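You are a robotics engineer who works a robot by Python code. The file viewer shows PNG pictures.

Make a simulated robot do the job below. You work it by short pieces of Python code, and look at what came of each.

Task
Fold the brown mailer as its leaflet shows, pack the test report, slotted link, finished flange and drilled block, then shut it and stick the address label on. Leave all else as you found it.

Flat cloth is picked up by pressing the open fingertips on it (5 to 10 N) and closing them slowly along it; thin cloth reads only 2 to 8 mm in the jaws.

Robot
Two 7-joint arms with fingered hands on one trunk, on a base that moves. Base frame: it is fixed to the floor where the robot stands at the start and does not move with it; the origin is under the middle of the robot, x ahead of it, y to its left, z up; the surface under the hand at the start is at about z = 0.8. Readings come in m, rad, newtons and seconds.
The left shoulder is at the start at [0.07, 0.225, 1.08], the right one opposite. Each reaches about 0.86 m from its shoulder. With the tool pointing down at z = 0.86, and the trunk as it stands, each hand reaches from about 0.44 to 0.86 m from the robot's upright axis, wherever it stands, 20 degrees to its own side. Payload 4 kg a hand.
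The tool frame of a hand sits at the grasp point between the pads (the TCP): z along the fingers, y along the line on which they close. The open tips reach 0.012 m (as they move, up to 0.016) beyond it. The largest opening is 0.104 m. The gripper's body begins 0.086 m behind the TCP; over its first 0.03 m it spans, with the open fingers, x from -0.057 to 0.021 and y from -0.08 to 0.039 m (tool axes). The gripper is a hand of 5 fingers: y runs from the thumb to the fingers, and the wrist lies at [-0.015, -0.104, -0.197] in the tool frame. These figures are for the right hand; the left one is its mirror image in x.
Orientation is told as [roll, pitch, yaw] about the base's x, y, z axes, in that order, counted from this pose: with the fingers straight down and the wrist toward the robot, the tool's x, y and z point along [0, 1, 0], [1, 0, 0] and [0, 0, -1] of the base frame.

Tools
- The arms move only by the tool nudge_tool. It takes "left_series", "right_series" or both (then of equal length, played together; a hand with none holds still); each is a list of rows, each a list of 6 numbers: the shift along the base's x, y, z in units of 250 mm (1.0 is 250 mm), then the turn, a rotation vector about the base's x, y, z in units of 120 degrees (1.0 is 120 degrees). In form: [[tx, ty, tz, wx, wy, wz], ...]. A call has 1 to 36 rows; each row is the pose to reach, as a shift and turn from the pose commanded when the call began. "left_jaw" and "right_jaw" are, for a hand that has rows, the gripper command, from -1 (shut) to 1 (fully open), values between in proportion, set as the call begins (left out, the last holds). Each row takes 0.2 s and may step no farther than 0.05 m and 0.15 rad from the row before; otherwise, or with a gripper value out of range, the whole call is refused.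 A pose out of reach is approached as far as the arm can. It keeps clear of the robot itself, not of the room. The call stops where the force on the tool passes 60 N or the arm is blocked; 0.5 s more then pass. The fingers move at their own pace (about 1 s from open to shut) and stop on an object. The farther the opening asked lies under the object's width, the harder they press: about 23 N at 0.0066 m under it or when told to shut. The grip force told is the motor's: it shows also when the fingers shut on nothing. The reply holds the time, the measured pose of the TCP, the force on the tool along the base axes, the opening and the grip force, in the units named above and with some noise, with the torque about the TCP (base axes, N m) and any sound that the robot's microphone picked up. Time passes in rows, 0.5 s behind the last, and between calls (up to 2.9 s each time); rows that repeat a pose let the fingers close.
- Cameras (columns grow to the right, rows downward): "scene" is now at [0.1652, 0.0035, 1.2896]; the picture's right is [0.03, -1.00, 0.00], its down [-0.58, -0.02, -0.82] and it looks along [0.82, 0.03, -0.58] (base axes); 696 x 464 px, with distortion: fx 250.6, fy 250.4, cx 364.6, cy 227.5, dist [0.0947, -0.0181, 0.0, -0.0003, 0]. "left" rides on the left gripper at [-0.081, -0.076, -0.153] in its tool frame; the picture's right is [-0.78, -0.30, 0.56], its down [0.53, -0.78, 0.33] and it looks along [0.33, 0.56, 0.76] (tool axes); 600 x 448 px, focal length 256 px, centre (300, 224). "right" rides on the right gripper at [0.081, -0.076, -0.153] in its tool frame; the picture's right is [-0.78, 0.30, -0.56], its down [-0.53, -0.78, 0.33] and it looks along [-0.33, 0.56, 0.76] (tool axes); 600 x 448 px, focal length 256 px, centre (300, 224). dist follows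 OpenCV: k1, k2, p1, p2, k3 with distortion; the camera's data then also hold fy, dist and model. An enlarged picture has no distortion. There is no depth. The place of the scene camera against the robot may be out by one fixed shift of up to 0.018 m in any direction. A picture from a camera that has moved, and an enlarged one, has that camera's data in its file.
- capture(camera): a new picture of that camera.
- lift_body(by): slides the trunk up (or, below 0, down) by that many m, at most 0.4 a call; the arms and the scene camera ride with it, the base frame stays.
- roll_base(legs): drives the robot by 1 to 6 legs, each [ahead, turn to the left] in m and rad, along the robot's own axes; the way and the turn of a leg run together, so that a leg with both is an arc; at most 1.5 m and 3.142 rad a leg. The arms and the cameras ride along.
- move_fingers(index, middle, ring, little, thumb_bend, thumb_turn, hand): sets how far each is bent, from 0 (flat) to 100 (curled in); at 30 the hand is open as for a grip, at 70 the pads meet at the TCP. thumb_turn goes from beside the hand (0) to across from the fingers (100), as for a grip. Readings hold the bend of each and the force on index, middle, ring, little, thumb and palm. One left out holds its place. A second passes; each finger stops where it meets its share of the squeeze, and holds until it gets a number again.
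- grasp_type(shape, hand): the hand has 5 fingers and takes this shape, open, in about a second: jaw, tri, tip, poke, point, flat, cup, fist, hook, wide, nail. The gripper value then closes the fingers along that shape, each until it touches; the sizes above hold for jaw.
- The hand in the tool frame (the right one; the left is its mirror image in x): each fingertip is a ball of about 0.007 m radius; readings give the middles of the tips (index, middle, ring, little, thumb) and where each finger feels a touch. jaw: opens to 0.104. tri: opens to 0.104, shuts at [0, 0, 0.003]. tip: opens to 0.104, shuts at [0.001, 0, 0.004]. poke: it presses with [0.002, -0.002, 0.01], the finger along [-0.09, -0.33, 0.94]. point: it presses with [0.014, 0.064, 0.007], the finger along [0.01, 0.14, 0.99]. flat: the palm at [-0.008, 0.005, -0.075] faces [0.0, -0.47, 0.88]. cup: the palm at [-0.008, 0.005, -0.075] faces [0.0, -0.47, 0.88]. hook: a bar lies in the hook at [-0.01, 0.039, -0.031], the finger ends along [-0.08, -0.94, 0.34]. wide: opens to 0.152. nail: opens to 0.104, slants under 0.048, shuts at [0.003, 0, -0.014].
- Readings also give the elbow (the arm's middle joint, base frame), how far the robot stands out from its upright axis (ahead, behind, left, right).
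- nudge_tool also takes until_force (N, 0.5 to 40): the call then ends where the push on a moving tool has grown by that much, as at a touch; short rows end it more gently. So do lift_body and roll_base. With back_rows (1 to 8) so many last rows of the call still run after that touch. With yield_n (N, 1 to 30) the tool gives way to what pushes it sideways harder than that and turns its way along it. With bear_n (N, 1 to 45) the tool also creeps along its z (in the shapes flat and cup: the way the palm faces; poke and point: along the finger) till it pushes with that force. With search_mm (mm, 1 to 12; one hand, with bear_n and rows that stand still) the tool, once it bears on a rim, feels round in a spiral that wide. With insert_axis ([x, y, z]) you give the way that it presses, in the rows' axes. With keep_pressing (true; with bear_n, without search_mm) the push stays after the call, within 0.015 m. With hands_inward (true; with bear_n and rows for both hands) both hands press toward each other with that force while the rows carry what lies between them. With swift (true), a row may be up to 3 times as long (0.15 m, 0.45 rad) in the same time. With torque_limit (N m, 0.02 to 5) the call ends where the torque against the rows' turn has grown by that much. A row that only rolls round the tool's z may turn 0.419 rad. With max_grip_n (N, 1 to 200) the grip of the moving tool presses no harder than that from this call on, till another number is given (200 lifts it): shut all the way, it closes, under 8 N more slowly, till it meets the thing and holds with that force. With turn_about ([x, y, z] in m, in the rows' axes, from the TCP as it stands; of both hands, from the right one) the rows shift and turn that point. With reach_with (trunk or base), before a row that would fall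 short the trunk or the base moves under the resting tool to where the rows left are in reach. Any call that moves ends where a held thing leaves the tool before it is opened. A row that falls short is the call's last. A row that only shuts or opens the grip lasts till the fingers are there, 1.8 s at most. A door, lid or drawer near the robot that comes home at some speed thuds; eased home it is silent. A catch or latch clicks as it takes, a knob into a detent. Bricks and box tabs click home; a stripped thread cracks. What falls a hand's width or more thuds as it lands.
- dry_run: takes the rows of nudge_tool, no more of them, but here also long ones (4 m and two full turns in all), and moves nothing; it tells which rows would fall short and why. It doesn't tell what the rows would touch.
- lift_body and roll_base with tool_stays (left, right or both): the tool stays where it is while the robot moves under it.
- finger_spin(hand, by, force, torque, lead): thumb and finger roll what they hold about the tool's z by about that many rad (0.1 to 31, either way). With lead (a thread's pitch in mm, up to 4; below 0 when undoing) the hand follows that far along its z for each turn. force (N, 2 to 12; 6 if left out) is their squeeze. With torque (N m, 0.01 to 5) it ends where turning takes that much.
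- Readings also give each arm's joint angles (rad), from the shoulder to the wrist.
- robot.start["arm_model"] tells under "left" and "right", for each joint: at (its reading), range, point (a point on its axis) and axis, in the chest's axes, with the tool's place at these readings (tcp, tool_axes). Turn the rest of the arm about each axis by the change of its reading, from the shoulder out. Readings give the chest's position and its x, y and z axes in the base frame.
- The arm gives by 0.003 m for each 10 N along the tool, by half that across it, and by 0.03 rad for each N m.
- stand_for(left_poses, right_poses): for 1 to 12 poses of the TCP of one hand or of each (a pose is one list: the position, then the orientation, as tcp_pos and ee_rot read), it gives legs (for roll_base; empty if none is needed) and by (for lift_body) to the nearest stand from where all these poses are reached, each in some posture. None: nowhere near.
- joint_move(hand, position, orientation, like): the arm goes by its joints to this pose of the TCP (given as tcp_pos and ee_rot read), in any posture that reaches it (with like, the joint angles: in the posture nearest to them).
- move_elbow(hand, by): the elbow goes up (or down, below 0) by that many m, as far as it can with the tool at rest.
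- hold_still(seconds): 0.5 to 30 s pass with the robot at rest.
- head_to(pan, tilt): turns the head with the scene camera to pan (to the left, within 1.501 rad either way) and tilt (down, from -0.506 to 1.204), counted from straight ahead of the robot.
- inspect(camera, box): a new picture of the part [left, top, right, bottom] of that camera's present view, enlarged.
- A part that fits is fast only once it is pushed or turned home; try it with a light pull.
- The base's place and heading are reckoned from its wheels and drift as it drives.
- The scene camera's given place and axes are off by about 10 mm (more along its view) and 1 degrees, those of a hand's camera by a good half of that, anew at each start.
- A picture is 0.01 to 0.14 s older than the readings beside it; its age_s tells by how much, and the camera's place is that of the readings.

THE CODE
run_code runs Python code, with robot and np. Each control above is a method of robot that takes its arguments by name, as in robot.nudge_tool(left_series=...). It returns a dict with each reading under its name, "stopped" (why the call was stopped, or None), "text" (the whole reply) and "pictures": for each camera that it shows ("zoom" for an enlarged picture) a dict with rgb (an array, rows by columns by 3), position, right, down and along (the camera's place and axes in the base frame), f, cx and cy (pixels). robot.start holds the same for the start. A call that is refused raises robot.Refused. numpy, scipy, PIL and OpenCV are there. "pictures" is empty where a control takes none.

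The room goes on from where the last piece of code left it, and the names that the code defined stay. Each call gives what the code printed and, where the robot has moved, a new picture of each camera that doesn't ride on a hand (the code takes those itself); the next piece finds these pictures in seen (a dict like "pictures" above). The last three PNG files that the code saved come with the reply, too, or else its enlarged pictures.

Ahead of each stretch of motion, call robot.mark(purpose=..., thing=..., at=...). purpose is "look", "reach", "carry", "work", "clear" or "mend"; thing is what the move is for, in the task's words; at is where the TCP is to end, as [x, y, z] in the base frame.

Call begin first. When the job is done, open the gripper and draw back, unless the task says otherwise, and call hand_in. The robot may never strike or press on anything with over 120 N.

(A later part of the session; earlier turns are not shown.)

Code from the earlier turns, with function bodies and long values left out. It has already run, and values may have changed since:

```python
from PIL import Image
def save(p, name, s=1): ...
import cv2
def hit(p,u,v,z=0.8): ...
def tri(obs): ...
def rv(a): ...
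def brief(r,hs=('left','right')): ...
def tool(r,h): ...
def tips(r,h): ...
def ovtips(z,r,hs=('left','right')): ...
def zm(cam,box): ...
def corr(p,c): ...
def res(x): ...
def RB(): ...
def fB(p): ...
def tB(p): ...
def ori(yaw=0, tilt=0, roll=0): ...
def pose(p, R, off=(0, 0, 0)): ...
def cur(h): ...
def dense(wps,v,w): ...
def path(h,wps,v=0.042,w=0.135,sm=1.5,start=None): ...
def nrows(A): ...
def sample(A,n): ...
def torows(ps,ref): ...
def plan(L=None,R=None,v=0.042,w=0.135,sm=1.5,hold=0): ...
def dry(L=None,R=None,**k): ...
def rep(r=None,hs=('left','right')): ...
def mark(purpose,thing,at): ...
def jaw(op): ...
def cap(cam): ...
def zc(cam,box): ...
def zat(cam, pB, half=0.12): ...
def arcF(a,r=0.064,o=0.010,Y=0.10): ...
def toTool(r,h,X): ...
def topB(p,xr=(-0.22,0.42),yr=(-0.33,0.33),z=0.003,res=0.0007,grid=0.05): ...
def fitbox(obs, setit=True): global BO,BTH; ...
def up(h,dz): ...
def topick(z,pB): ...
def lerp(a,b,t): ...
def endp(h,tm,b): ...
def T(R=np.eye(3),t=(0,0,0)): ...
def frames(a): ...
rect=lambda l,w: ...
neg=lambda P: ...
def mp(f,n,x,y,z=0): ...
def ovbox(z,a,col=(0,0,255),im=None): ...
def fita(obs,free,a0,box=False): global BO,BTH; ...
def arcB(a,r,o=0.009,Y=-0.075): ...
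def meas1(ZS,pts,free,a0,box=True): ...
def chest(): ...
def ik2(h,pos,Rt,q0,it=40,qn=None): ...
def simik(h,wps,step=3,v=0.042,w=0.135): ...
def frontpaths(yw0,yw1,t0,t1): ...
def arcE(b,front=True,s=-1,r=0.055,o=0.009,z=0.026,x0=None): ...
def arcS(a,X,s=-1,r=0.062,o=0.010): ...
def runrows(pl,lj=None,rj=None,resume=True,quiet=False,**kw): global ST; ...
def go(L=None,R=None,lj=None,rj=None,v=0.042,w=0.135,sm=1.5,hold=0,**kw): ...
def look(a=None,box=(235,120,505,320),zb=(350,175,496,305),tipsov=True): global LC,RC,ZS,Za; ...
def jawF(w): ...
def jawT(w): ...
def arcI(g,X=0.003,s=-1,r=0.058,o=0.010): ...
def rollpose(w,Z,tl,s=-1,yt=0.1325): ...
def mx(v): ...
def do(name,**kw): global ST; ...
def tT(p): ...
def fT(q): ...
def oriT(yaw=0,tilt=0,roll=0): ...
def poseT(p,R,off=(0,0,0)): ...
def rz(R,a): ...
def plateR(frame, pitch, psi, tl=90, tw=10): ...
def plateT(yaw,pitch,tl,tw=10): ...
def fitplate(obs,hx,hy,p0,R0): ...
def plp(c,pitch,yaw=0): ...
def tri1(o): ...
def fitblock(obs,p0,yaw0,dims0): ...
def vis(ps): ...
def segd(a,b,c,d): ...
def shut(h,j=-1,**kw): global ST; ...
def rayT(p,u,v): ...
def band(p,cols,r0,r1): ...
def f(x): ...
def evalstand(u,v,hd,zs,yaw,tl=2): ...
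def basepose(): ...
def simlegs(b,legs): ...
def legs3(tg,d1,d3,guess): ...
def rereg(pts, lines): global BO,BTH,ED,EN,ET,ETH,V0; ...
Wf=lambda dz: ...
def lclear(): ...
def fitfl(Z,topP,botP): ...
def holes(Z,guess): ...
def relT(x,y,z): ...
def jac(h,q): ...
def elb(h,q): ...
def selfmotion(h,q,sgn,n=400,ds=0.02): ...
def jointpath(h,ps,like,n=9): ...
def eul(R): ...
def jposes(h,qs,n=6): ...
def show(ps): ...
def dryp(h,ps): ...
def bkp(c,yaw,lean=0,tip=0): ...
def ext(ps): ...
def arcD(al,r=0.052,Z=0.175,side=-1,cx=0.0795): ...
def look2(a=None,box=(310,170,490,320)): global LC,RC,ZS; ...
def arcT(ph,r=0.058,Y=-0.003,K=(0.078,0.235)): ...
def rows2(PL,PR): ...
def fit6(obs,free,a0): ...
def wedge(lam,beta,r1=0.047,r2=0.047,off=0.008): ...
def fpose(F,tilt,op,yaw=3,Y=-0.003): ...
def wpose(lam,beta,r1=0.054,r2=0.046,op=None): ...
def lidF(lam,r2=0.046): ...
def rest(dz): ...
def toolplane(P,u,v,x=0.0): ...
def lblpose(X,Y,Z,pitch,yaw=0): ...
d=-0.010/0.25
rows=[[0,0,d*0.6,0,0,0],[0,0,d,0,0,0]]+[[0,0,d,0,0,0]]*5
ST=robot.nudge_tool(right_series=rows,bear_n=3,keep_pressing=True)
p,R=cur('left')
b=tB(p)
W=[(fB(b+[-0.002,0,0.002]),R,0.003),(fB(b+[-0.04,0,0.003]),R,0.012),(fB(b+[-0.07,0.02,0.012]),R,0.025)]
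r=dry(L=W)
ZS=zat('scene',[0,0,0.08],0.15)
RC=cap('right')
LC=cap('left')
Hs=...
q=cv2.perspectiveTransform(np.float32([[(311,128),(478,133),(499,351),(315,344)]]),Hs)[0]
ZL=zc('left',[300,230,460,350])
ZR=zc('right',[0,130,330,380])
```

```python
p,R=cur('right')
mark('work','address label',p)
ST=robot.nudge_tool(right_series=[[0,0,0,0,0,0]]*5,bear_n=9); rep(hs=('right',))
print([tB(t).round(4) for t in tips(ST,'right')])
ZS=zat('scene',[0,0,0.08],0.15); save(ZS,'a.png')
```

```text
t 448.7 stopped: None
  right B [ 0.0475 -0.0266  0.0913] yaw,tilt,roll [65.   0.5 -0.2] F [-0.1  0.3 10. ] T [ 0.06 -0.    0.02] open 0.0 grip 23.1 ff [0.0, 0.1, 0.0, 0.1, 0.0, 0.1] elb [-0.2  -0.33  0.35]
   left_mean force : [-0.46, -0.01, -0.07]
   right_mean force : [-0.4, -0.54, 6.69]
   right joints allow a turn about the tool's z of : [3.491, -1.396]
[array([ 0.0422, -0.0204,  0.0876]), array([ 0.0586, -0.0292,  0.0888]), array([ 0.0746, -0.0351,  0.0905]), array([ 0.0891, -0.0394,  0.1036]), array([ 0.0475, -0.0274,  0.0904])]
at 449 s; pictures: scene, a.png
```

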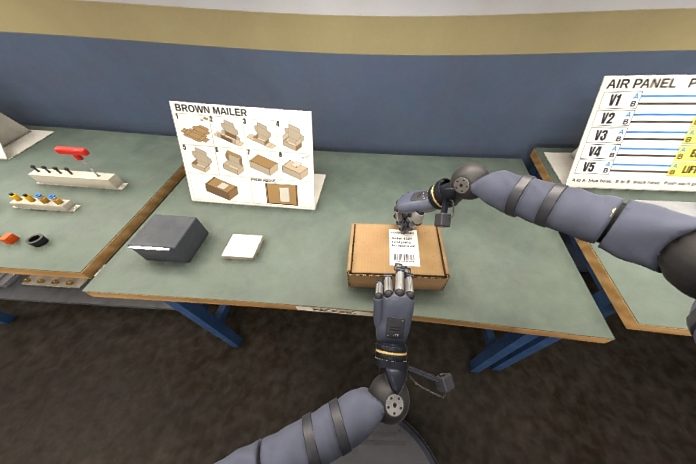

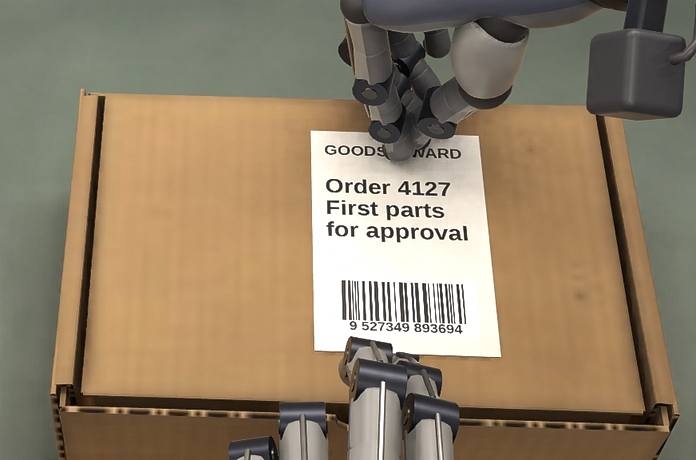

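```python
def dab(X,Y,dz=0.0,rot=None,left=None,lj=None):
    global ST
    p,R=cur('right'); mid=tips(ST,'right')[1]
    Rn=R if rot is None else rv(rot)@R
    t=fB([X,Y,0]); d=t-(p+Rn@R.T@(mid-p)); d[2]=0
    L=np.linalg.norm(d)
    prof=[(0,0.008),(0.3,0.012),(0.75,0.012),(1,0.007),(1,0.002),(1,0)] if L<0.05 and left is None else [(0,0.008),(0.15,0.013),(0.45,0.014),(0.8,0.013),(1,0.007),(1,0.002),(1,0)]
    rows=[[*map(float,(d*f+[0,0,h+dz*f])/0.25),*map(float,(np.zeros(3) if rot is None else np.array(rot)*f)/np.radians(120))] for f,h in prof]
    kw={}
    if left is not None:
        kw['left_series']=torows(sample(path('left',left,v=0.03),len(rows)),cur('left')); kw['left_jaw']=lj
    mark('work','address label',p+d)
    ST=robot.nudge_tool(right_series=rows,**kw); rep(hs=('right',) if left is None else ('left','right'))
    print('  tips',[tB(t).round(4) for t in tips(ST,'right')[:3]])
    return ST['right_ft_force'][2]
pl,Rl_=cur('left')
Wl=[(fB([-0.17,0.17,0.16]),Rl_)]
r=dry(L=Wl)
ax=RB()@np.array([0.423,0.906,0])*np.radians(4.3)
F=dab(0.0,-0.020,dz=-0.0004,rot=ax,left=Wl,lj=jaw(0.06))
ZS=zat('scene',[0,0,0.08],0.15); save(ZS,'a.png')
```

```text
rows 6 every row is in reach
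left fingertips at the last pose, as now bent (base frame): [[0.493, -0.224, 0.972], [0.49, -0.207, 0.974], [0.425, -0.203, 0.969], [0.416, -0.193, 0.971], [0.483, -0.216, 0.945]]
t 450.7 stopped: None
  left B [-0.168   0.1668  0.1586] yaw,tilt,roll [-2.3 75.7  4.1] F [ 0.7  0.3 -0.1] T [ 0.    0.02 -0.01] open 0.0592 grip 0.1 ff [0.0, 0.0, 0.1, 0.0, 0.0, 0.1] elb [-0.52  0.46  0.16]
  right B [-0.0106 -0.0167  0.0908] yaw,tilt,roll [64.9  0.1  3.7] F [-0.8  0.   6.4] T [-0.03 -0.04  0.  ] open 0.0 grip 23.0 ff [0.0, 0.1, 0.0, 0.0, 0.1, 0.0] elb [-0.22 -0.36  0.35]
   left joints allow a turn about the tool's z of : [1.396, -2.094]
   right joints allow a turn about the tool's z of : [3.142, -2.618]
  tips [array([-0.0162, -0.0103,  0.0876]), array([-0.0006, -0.0201,  0.0873]), array([ 0.0164, -0.0251,  0.0881])]
at 451 s; pictures: scene, a.png
```

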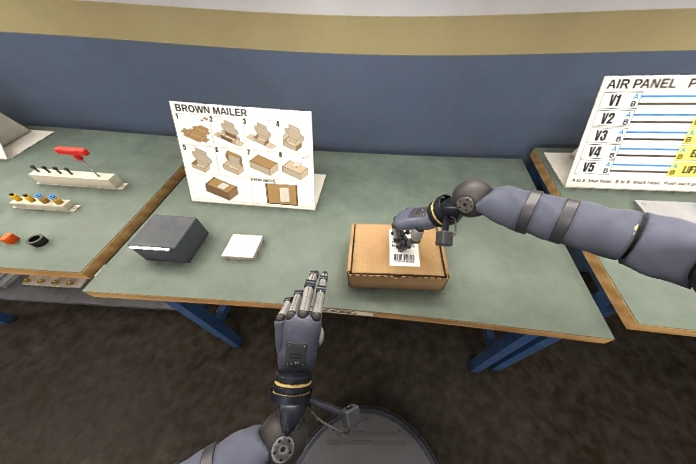

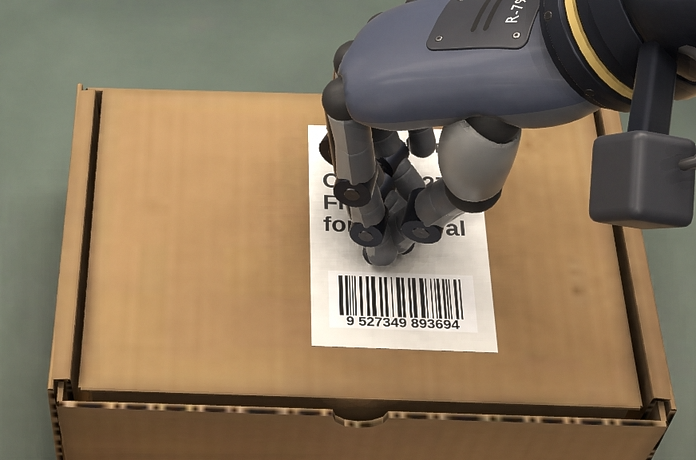

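```python
mark('work','address label',cur('right')[0])
ST=robot.nudge_tool(right_series=[[0,0,-0.0013/0.25,0,0,0]]); F=ST['right_ft_force'][2]; print('centre',F)
for X,Y in [(-0.034,-0.020),(-0.031,0.002),(0.031,0.002),(0.031,-0.043),(-0.031,-0.043)]:
    F=dab(X,Y,dz=float(np.clip(-(10.5-F)*0.00025,-0.0015,0.0015)))
    if ST['stopped'] or F>22: break
ZS=zat('scene',[0,0,0.08],0.15); save(ZS,'a.png')
RC=cap('right'); save(RC,'b.png')
```

```text
centre 10.7
t 452.5 stopped: None
  right B [-0.045  -0.0174  0.0885] yaw,tilt,roll [64.9  0.1  3.7] F [0.3 0.5 8.2] T [-0.   -0.04  0.  ] open 0.0 grip 22.5 ff [0.1, 0.0, 0.0, 0.0, 0.0, 0.0] elb [-0.24 -0.37  0.36]
   right joints allow a turn about the tool's z of : [2.967, -2.793]
  tips [array([-0.0506, -0.0111,  0.0853]), array([-0.035 , -0.0209,  0.085 ]), array([-0.0181, -0.0259,  0.0858])]
t 454.0 stopped: None
  right B [-0.0405  0.0079  0.0891] yaw,tilt,roll [64.9  0.1  3.8] F [-2.3 -0.6  9.8] T [0.   0.01 0.01] open 0.0 grip 23.0 ff [0.0, 0.0, 0.1, 0.0, 0.0, 0.0] elb [-0.22 -0.35  0.35]
   right joints allow a turn about the tool's z of : [2.967, -2.793]
  tips [array([-0.0461,  0.0143,  0.0859]), array([-0.0311,  0.0036,  0.0863]), array([-0.0134, -0.0007,  0.0869])]
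t 455.7 stopped: None
  right B [0.0197 0.0051 0.0906] yaw,tilt,roll [64.9  0.1  3.8] F [-4.3 -2.  14.9] T [0.02 0.01 0.02] open 0.0 grip 23.1 ff [0.0, 0.1, 0.3, 0.1, 0.1, 0.0] elb [-0.2  -0.33  0.35]
   right_touch : [None, None, [-0.0309, 0.0026, 0.0077], None, None]
   right joints allow a turn about the tool's z of : [3.491, -1.571]
  tips [array([0.0141, 0.0095, 0.088 ]), array([0.0291, 0.0008, 0.0878]), array([ 0.0468, -0.0035,  0.0884])]
t 457.1 stopped: None
  right B [ 0.0236 -0.0384  0.0906] yaw,tilt,roll [64.9 -0.1  3.8] F [-2.3 -1.2 11. ] T [-0.03  0.03 -0.03] open 0.0 grip 22.7 ff [0.2, 0.0, 0.0, 0.1, 0.0, 0.1] elb [-0.22 -0.35  0.35]
   right joints allow a turn about the tool's z of : [3.491, -1.745]
  tips [array([ 0.018 , -0.0328,  0.0882]), array([ 0.0331, -0.0427,  0.0878]), array([ 0.0508, -0.047 ,  0.0884])]
t 458.7 stopped: None
  right B [-0.0403 -0.0388  0.0897] yaw,tilt,roll [64.8 -0.1  3.6] F [1.9 0.7 7.7] T [ 0.01 -0.08 -0.01] open 0.0 grip 22.9 ff [0.0, 0.1, 0.0, 0.1, 0.0, 0.0] elb [-0.24 -0.38  0.36]
   right joints allow a turn about the tool's z of : [2.967, -2.793]
  tips [array([-0.0459, -0.0332,  0.0873]), array([-0.0303, -0.043 ,  0.0855]), array([-0.0132, -0.0475,  0.0876])]
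at 459 s; pictures: scene, a.png, b.png
```

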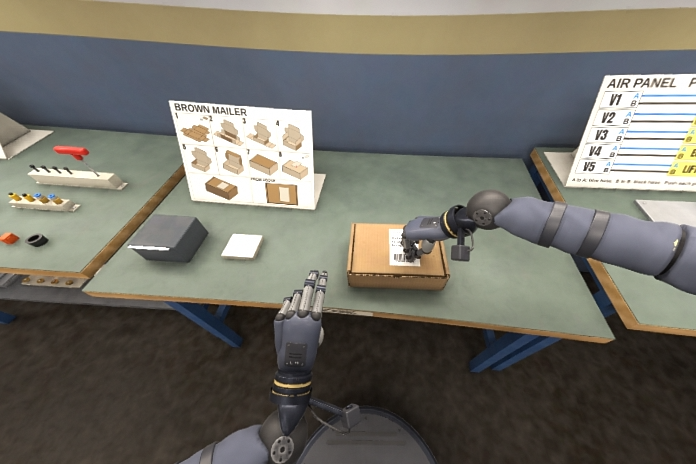

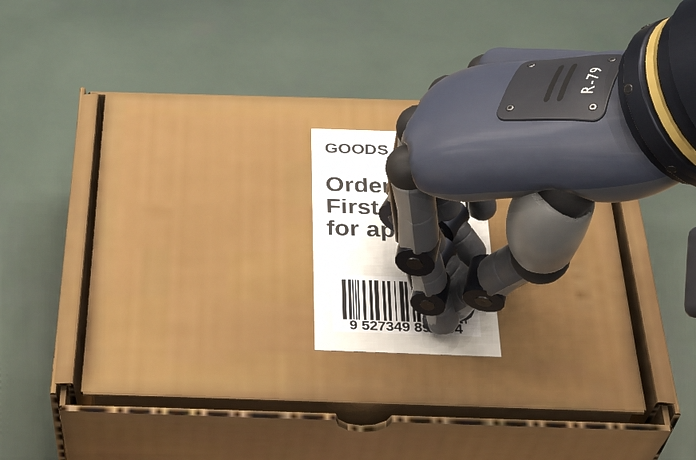

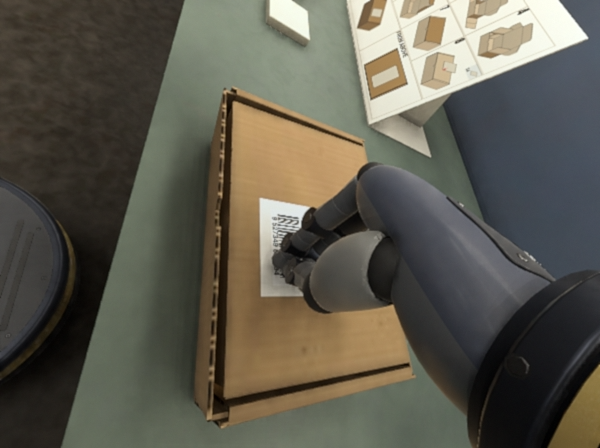

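```python
Z0=zc('scene',[338,212,462,296])
d=RB()@np.array([0.022,0.010,0])
rows=[[0,0,0.001/0.25,0,0,0]]*2+[[*map(float,(d*f+[0,0,0.001])/0.25),0,0,0] for f in (0.15,0.4,0.65,0.9,1.0)]
mark('work','address label',cur('right')[0]+d)
ST=robot.nudge_tool(right_series=rows,bear_n=2); rep(hs=('right',))
print('  tips',[tB(t).round(4) for t in tips(ST,'right')[:3]])
Z1=zc('scene',[338,212,462,296]); save(Z0,'a.png'); save(Z1,'b.png')
```

```text
t 460.5 stopped: None
  right B [-0.02   -0.0298  0.0895] yaw,tilt,roll [64.9 -0.3  3.8] F [-0.7 -0.4  3.2] T [-0.04  0.    0.01] open 0.0 grip 23.0 ff [0.0, 0.0, 0.1, 0.0, 0.0, 0.1] elb [-0.23 -0.37  0.35]
   right joints allow a turn about the tool's z of : [3.142, -2.618]
  tips [array([-0.0256, -0.0242,  0.0871]), array([-0.01  , -0.034 ,  0.0853]), array([ 0.0071, -0.0384,  0.0873])]
at 460 s; pictures: scene, a.png, b.png
```

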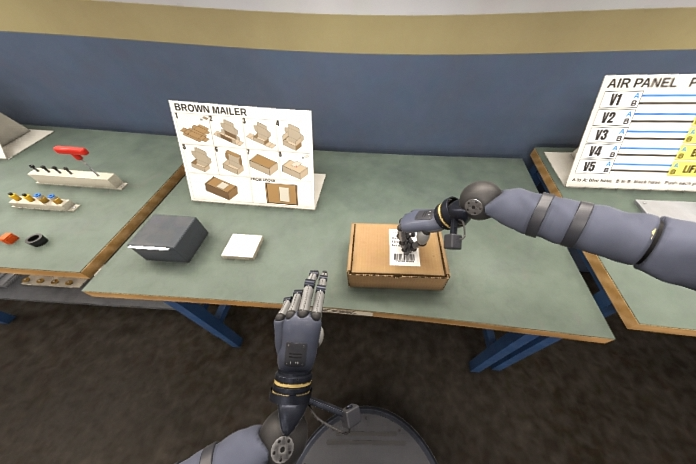

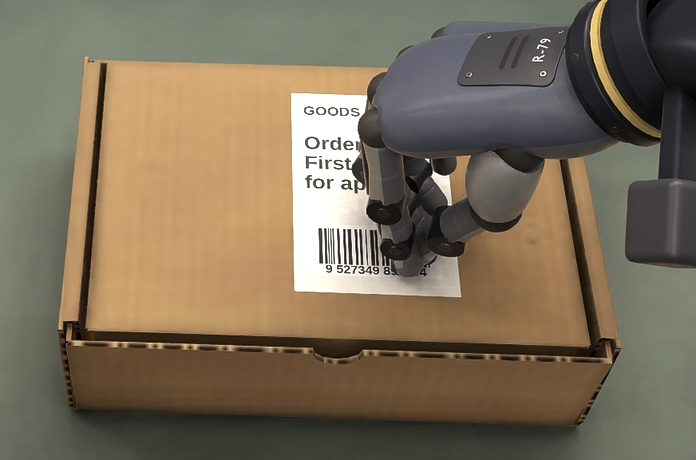

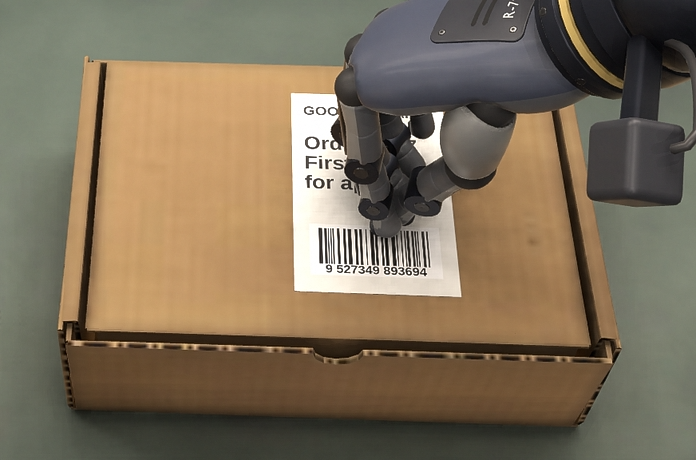

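```python
p,R=cur('right'); b=tB(p)
Wr=[(fB(b+[0,0,0.03]),R,0.02),pose([-0.04,-0.10,0.19],ori(55,0)),pose([-0.09,-0.20,0.24],ori(40,0))]
r=dry(R=Wr)
mark('clear','brown mailer',Wr[-1][0])
pl,Rl_=cur('left')
# the fingers open only after the tips have left the lid
go(R=Wr[:1],resume=False,quiet=True)
go(L=[(fB([-0.20,0.24,0.20]),Rl_)],R=Wr[1:],lj=1,rj=1,resume=False)
ZS=zc('scene',[338,212,462,296]); save(ZS,'a.png')
RC=cap('right'); save(RC,'b.png')
LC=cap('left'); save(LC,'c.png')
```

```text
rows 9 every row is in reach
right fingertips at the last pose, as now bent (base frame): [[0.647, -0.547, 1.035], [0.66, -0.56, 1.036], [0.676, -0.566, 1.039], [0.689, -0.573, 1.051], [0.652, -0.554, 1.039]]
t 463.5 stopped: None
  left B [-0.1997  0.2415  0.2005] yaw,tilt,roll [-2.1 75.6  4.2] F [ 0.3 -0.2 -0.2] T [-0.   -0.01  0.03] open 0.1034 grip 0.0 ff [0.0, 0.0, 0.1, 0.0, 0.1, 0.1] elb [-0.54  0.54  0.23]
  right B [-0.0905 -0.1988  0.2378] yaw,tilt,roll [40.3  0.3  0.3] F [-0.1  1.1  1.1] T [-0.02  0.01 -0.03] open 0.0979 grip 0.2 ff [0.0, 0.1, 0.0, 0.0, 0.0, 0.0] elb [-0.4  -0.48  0.43]
   left joints allow a turn about the tool's z of : [1.047, -1.396]
   right joints allow a turn about the tool's z of : [2.793, -3.316]
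at 463 s; pictures: scene, a.png, b.png, c.png
```

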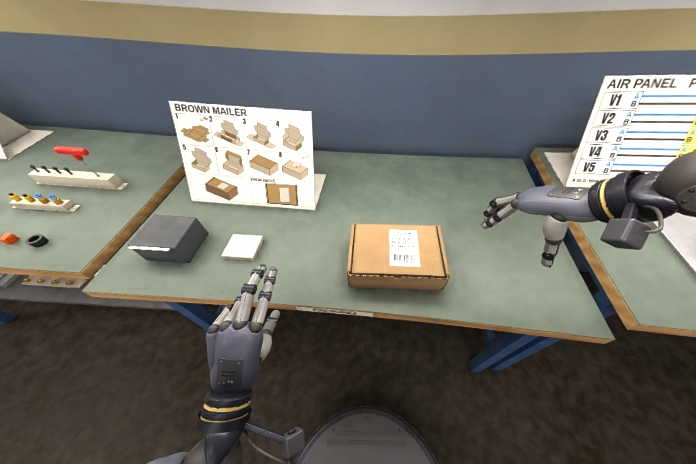

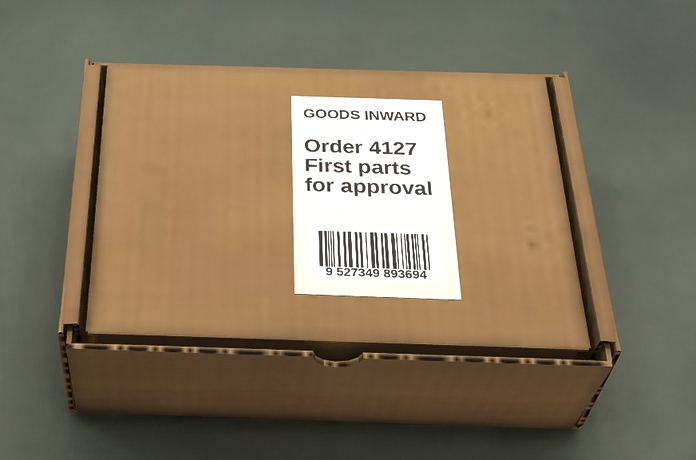

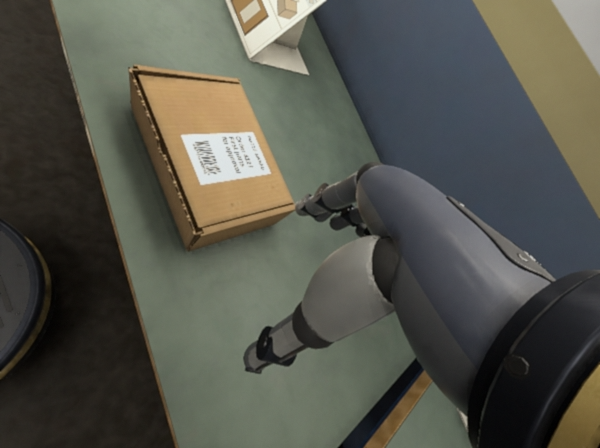

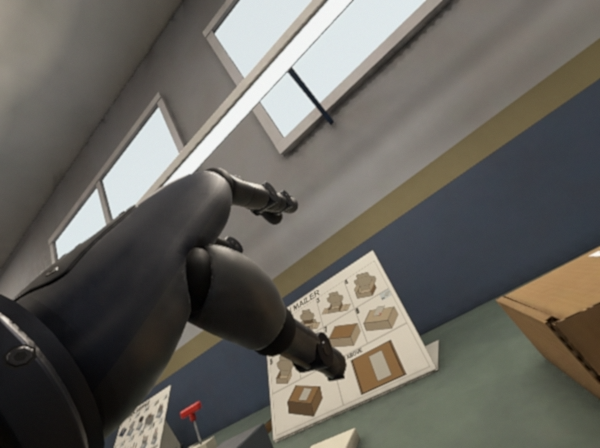

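```python
ZR=zc('right',[150,170,270,260]); save(ZR,'a.png')
ZR2=zc('right',[100,50,320,260]); save(ZR2,'b.png')
Image.fromarray(np.asarray(robot.start['pictures']['scene']['rgb']).astype(np.uint8)).save('c.png')
```

```text
at 463 s; pictures: a.png, b.png, c.png
```

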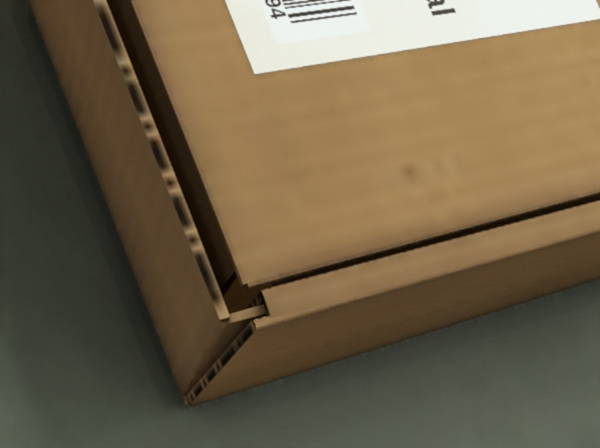

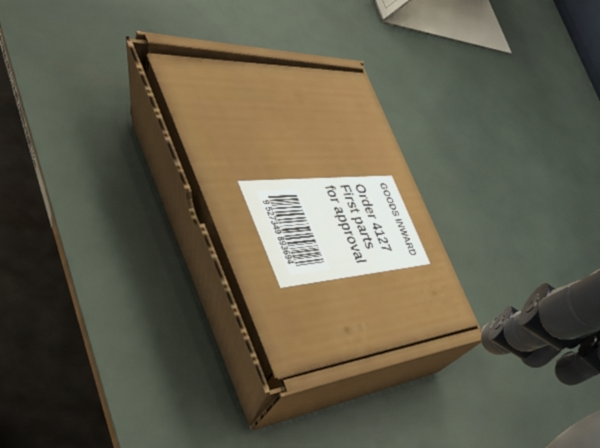

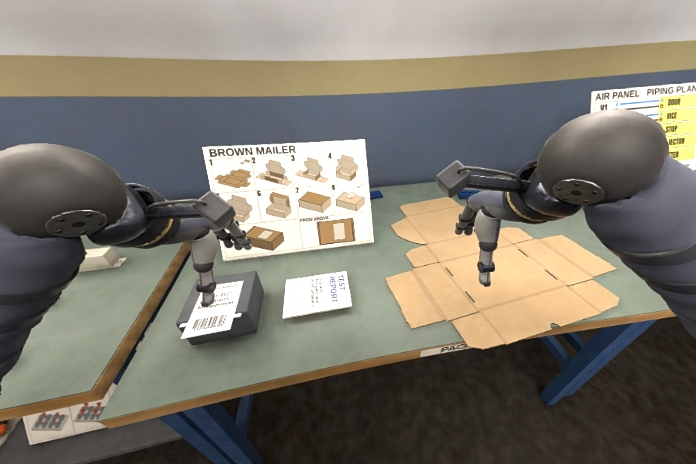

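```python
for k,(a,b) in {'frontTopOuterR':((613,363),(220,320)),'sideTopFrontR':((621,351),(256,328)),'bottomR':((578,426),(187,403)),'lidFR':((591,349),(246,285))}.items():
    X,e=tri([(ZS,*a),(ZR,*b)]); print(k,tB(X).round(4),np.round(e,4),'| right@',tB(hit(ZR,*b,z=0.8 if k=='bottomR' else 0.879)).round(4),'scene@',tB(hit(ZS,*a,z=0.8 if k=='bottomR' else 0.879)).round(4))
pics={k:v for k,v in list(globals().items()) if isinstance(v,dict) and 'rgb' in v}
print({k:(tB(v['position']).round(2).tolist(),round(float(v['f']))) for k,v in pics.items()})
import glob,os
print(sorted(glob.glob('*.png'),key=os.path.getmtime))
```

```text
frontTopOuterR [-0.0921 -0.1178  0.0865] [0. 0.] | right@ [-0.0895 -0.1159  0.079 ] scene@ [-0.0881 -0.1203  0.079 ]
sideTopFrontR [-0.0854 -0.1223  0.0862] [0.0006 0.0006] | right@ [-0.0821 -0.1204  0.079 ] scene@ [-0.082  -0.1249  0.079 ]
bottomR [-0.0844 -0.1207  0.0111] [0.0006 0.0006] | right@ [-0.0806 -0.1184  0.    ] scene@ [-0.0795 -0.1242  0.    ]
lidFR [-0.0827 -0.1104  0.0829] [0.0008 0.0008] | right@ [-0.0804 -0.1091  0.079 ] scene@ [-0.0814 -0.1118  0.079 ]
{'pr': ([-0.2, 0.32, 0.36], 256), 'S0': ([-0.42, 0.46, 0.49], 251), 'R0': ([-0.2, 0.32, 0.36], 256), 'L0': ([-0.17, 0.55, 0.35], 256), 'Z1': ([-0.39, 0.06, 0.62], 1379), 'Z2': ([-0.39, 0.06, 0.69], 1244), 'Z3': ([-0.39, 0.06, 0.69], 1370), 'Z4': ([-0.2, 0.32, 0.36], 546), 'Z5': ([-0.17, 0.55, 0.35], 675), 'Z6': ([-0.17, 0.55, 0.35], 808), 'Z7': ([-0.42, 0.46, 0.49], 1558), 'Z8': ([-0.2, 0.32, 0.36], 819), 'Z9': ([-0.17, 0.55, 0.35], 717), 'ZA': ([-0.42, 0.46, 0.49], 1244), 'ZB': ([-0.42, 0.46, 0.49], 946), 'ZC': ([-0.42, 0.46, 0.49], 508), 'S1': ([-0.38, -0.04, 0.59], 740), 'S2': ([-0.38, -0.04, 0.59], 1936), 'L2': ([-0.2, 0.14, 0.47], 256), 'ZS': ([-0.39, 0.07, 0.63], 1379), 'ZL':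 ([-0.28, -0.07, 0.09], 956), 'ZR': ([-0.2, -0.19, 0.39], 1274), 'T1': ([-0.43, -0.03, 0.58], 1180), 'T2': ([-0.43, -0.03, 0.58], 1173), 'T3': ([-0.2, 0.14, 0.47], 521), 'T4': ([-0.16, -0.1, 0.48], 521), 'ZSc': ([-0.42, -0.04, 0.59], 745), 'c1': ([-0.42, -0.04, 0.59], 1180), 'c3': ([-0.2, 0.14, 0.46], 521), 'c2': ([-0.42, -0.04, 0.59], 1173), 'RC': ([-0.2, -0.19, 0.39], 256), 'LC': ([-0.36, 0.17, 0.16], 256), 'Za': ([-0.39, 0.06, 0.69], 1164), 'Zb': ([-0.52, -0.04, 0.59], 927), 'Zl': ([-0.38, -0.04, 0.59], 826), 'Zr': ([-0.38, -0.04, 0.59], 1148), 'Zp': ([-0.52, -0.04, 0.59], 1297), 'Zq': ([-0.52, -0.04, 0.59], 877), 'Zt': ([-0.52, -0.04, 0.59], 362), 'Zf': ([-0.52, -0.04, 0.59], 3422), 'Sx': ([-0.51, -0.04, 0.59], 251), 'l': ([-0.07, 0.38, 0.18], 256), 'S3': ([-0.38, -0.04, 0.59], 1108), 'S0c': ([-0.42, 0.45, 0.5], 251), 'S1b': ([-0.38, -0.04, 0.59], 1056), 'Zk': ([-0.2, -0.08, 0.59], 2496), 'Zn': ([-0.05, 0.18, 0.43], 1024), 'Zb_': ([-0.21, -0.28, 0.35], 1529), 'SC': ([-0.23, 0.46, 0.76], 251), 'Zk2': ([0.38, 0.12, 0.16], 574), 'Zk3': ([0.33, 0.08, 0.26], 610), 'Zf1': ([0.33, 0.08, 0.26], 1707), 'Zf2': ([0.33, 0.08, 0.26], 640), 'Zw': ([-0.2, -0.08, 0.59], 2116), 'Zb1': ([-0.2, -0.08, 0.59], 2884), 'Zb2': ([0.24, -0.1, 0.23], 574), 'Zk2b': ([0.34, 0.09, 0.16], 574), 'Zk2c': ([-0.11, 0.23, 0.31], 574), 'Zb3': ([-0.19, -0.13, 0.43], 574), 'Zc_': ([-0.39, 0.07, 0.69], 420), 'Zd': ([-0.23, 0.46, 0.76], 1457), 'Zf3': ([0.29, 0.81, 0.47], 1396), 'Zf4': ([0.29, 0.81, 0.3], 1707), 'Zf5': ([0.39, 0.67, 0.18], 574), 'Zf6': ([0.39, 0.68, 0.16], 574), 'Zf7': ([0.39, 0.67, 0.17], 574), 'Zf8': ([-0.14, 0.2, 0.32], 574), 'Z': ([0.27, 0.79, 0.22], 574), 'Zs': ([-0.39, 0.06, 0.69], 1557), 'Zf9': ([-0.1, -0.08, 0.17], 478), 'Zt1': ([-0.32, 0.19, 0.2], 588), 'Zt2': ([-0.39, 0.06, 0.69],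 1370), 'Zt3': ([-0.39, 0.07, 0.7], 1511), 'Zt4': ([-0.32, 0.19, 0.2], 768), 'Zt1b': ([-0.32, 0.19, 0.2], 588), 'Zt2b': ([-0.39, 0.06, 0.69], 1370), 'RCb': ([-0.1, 0.07, 0.28], 256), 'Zd1': ([-0.39, 0.06, 0.69], 1822), 'Zd2': ([-0.39, 0.06, 0.69], 2107), 'Zd3': ([-0.39, 0.06, 0.69], 2471), 'S': ([-0.39, 0.06, 0.63], 251), 'ZT': ([-0.24, 0.57, 0.08], 695), 'ZF': ([-0.39, 0.06, 0.62], 3222), 'Z0': ([-0.39, 0.06, 0.62], 1379), 'ZR2': ([-0.2, -0.19, 0.39], 546)}
['leaf.png', 'blank.png', 'label.png', 'd.png', 'a.png', 'b.png', 'c.png']
at 463 s; pictures: none, as the robot has not moved
```

```python
def sheet(names,fn,W=696,H=464):
    ims=[cv2.resize(np.asarray(pics[n]['rgb']).astype(np.uint8),(W,H)) for n in names]
    for im,n in zip(ims,names): cv2.putText(im,n,(8,28),0,1,(255,0,0),2)
    while len(ims)%2: ims.append(np.zeros_like(ims[0]))
    Image.fromarray(np.vstack([np.hstack(ims[i:i+2]) for i in range(0,len(ims),2)])).save(fn)
sheet(['Zs','Zt2','Zt3','Zt2b'],'a.png'); sheet(['Zd1','Zd2','Zd3','Za'],'b.png'); sheet(['Zb3','Zb_','Zn','RCb'],'c.png')
```

```text
at 463 s; pictures: a.png, b.png, c.png
```

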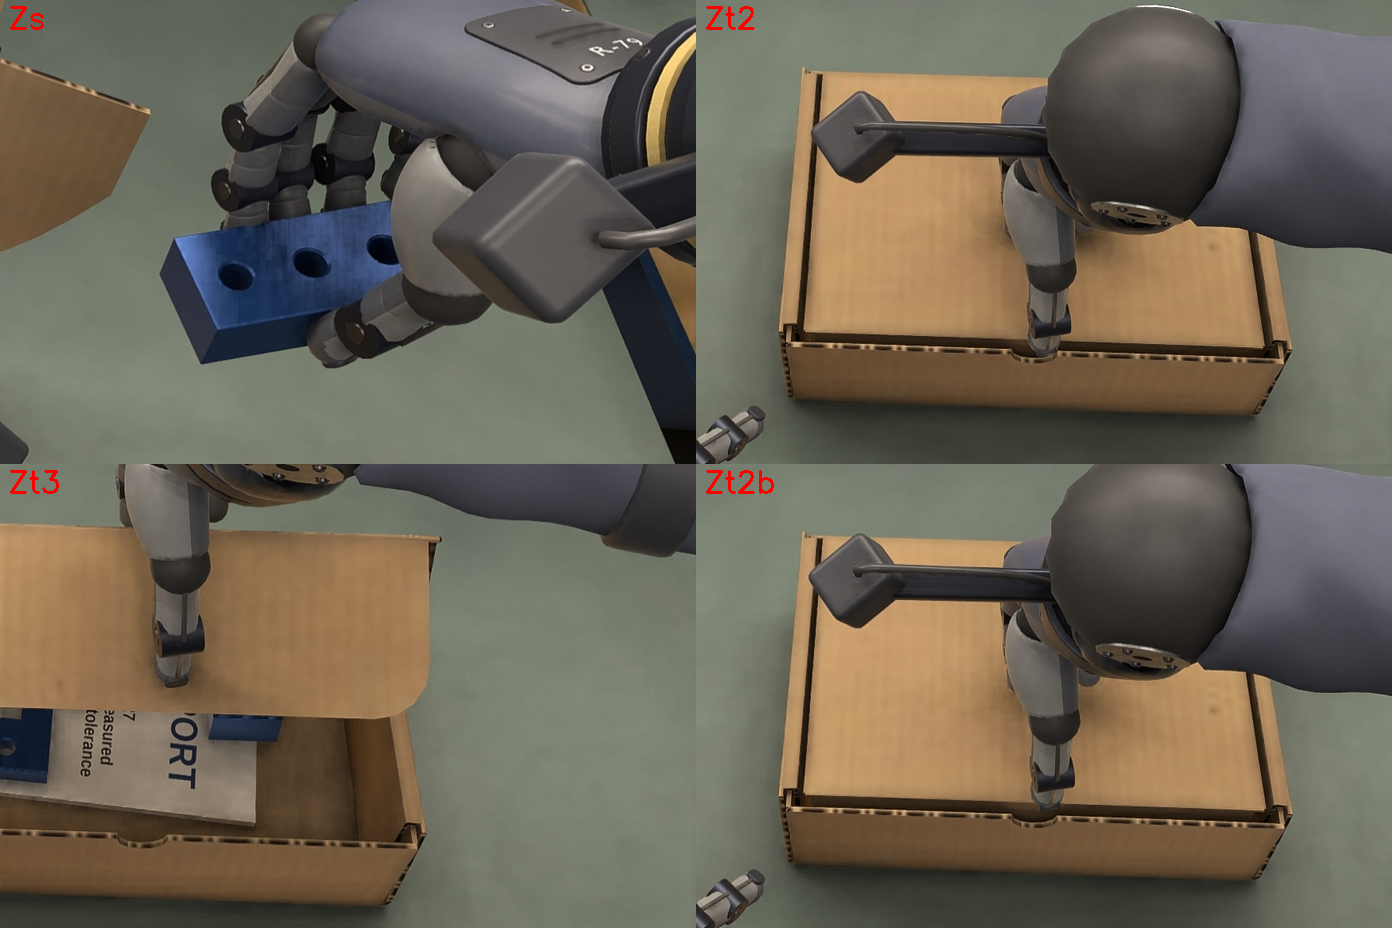

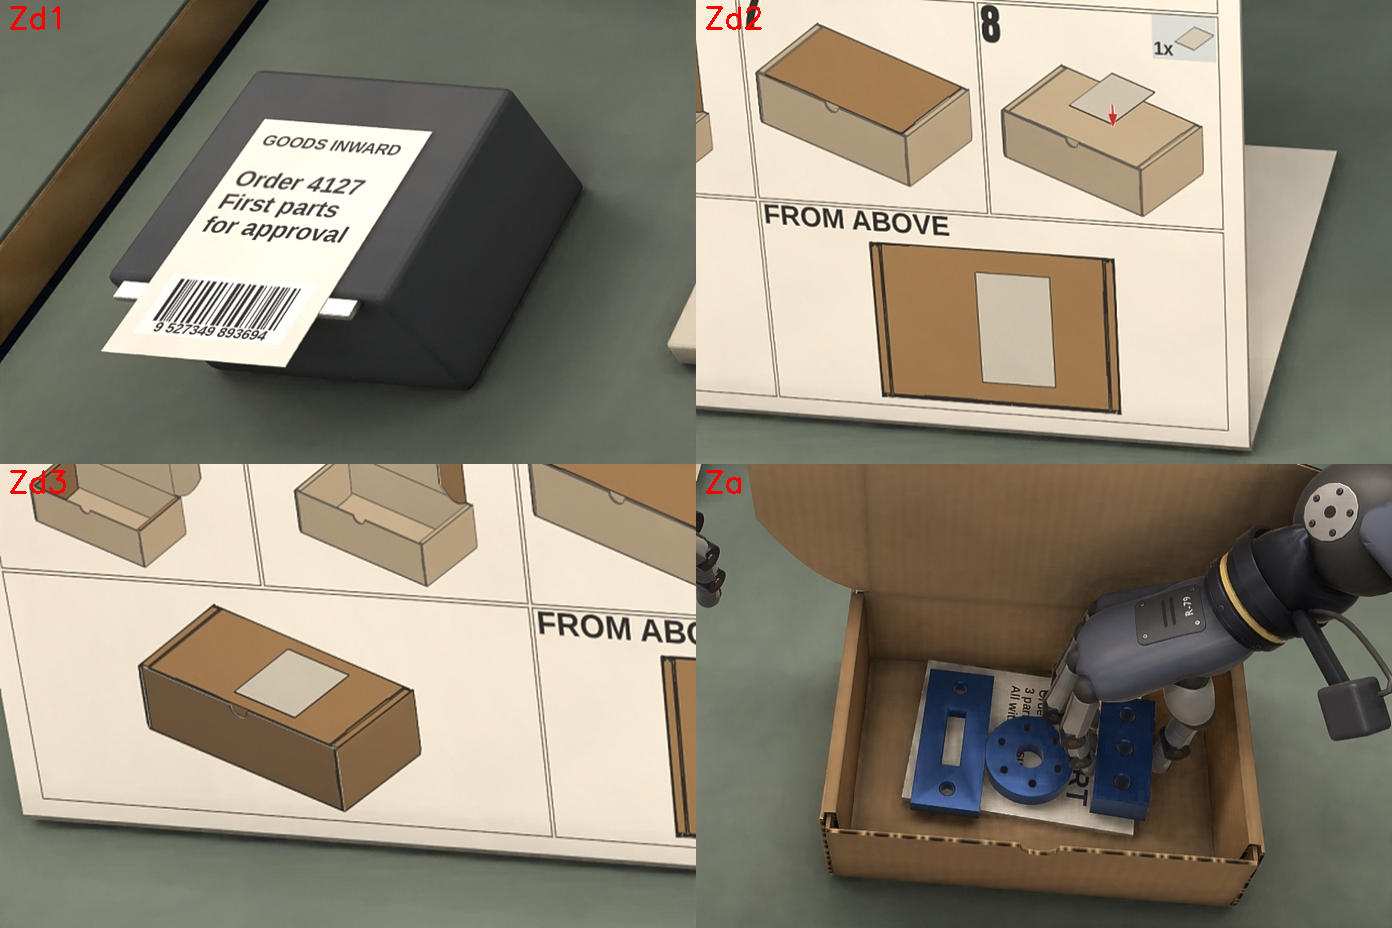

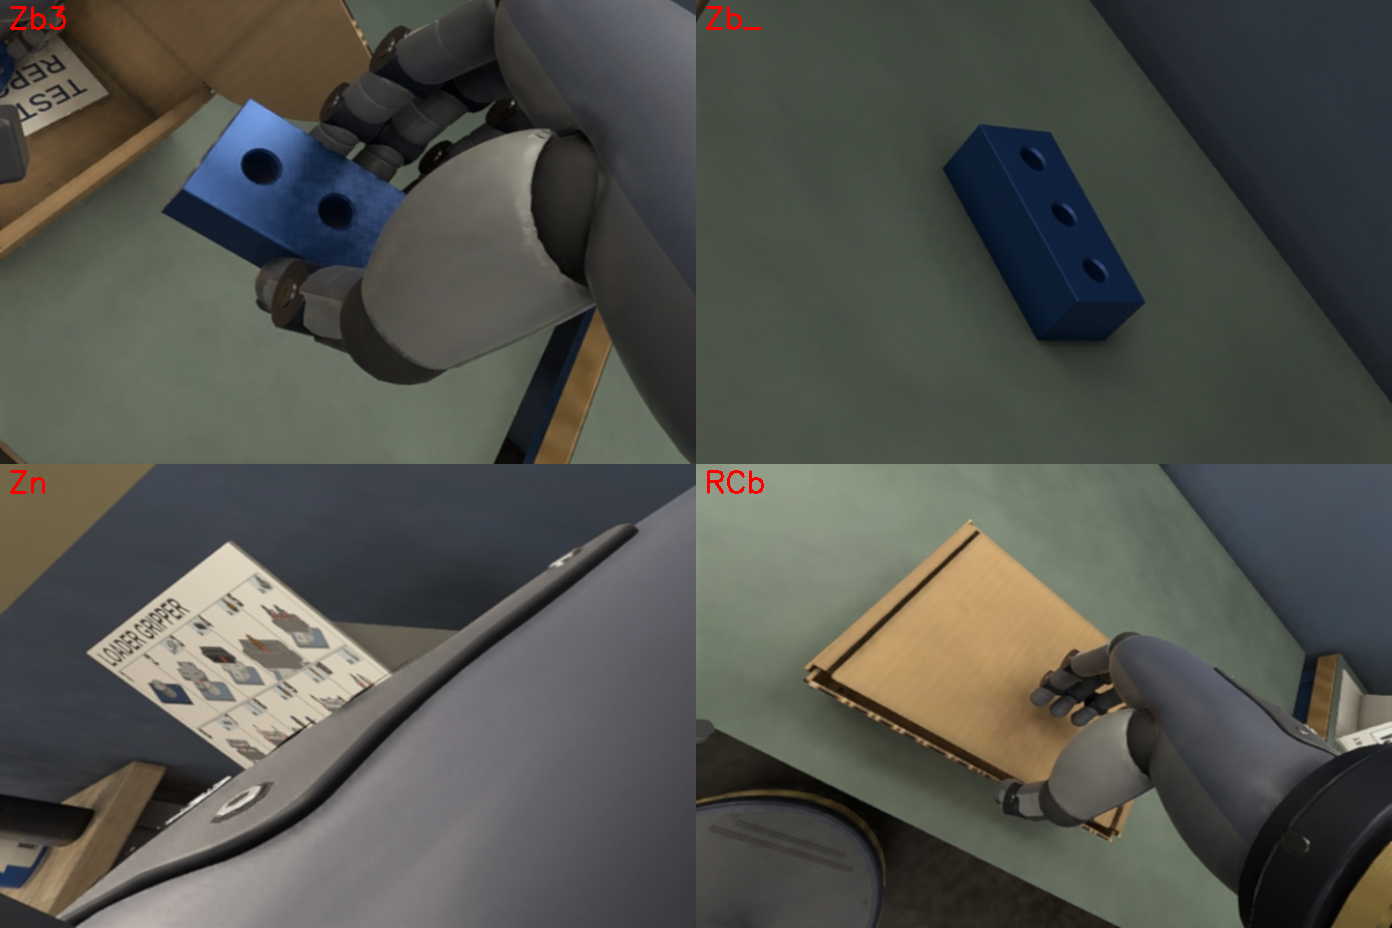

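Request:
hand_in()

```text
Handed in.
```

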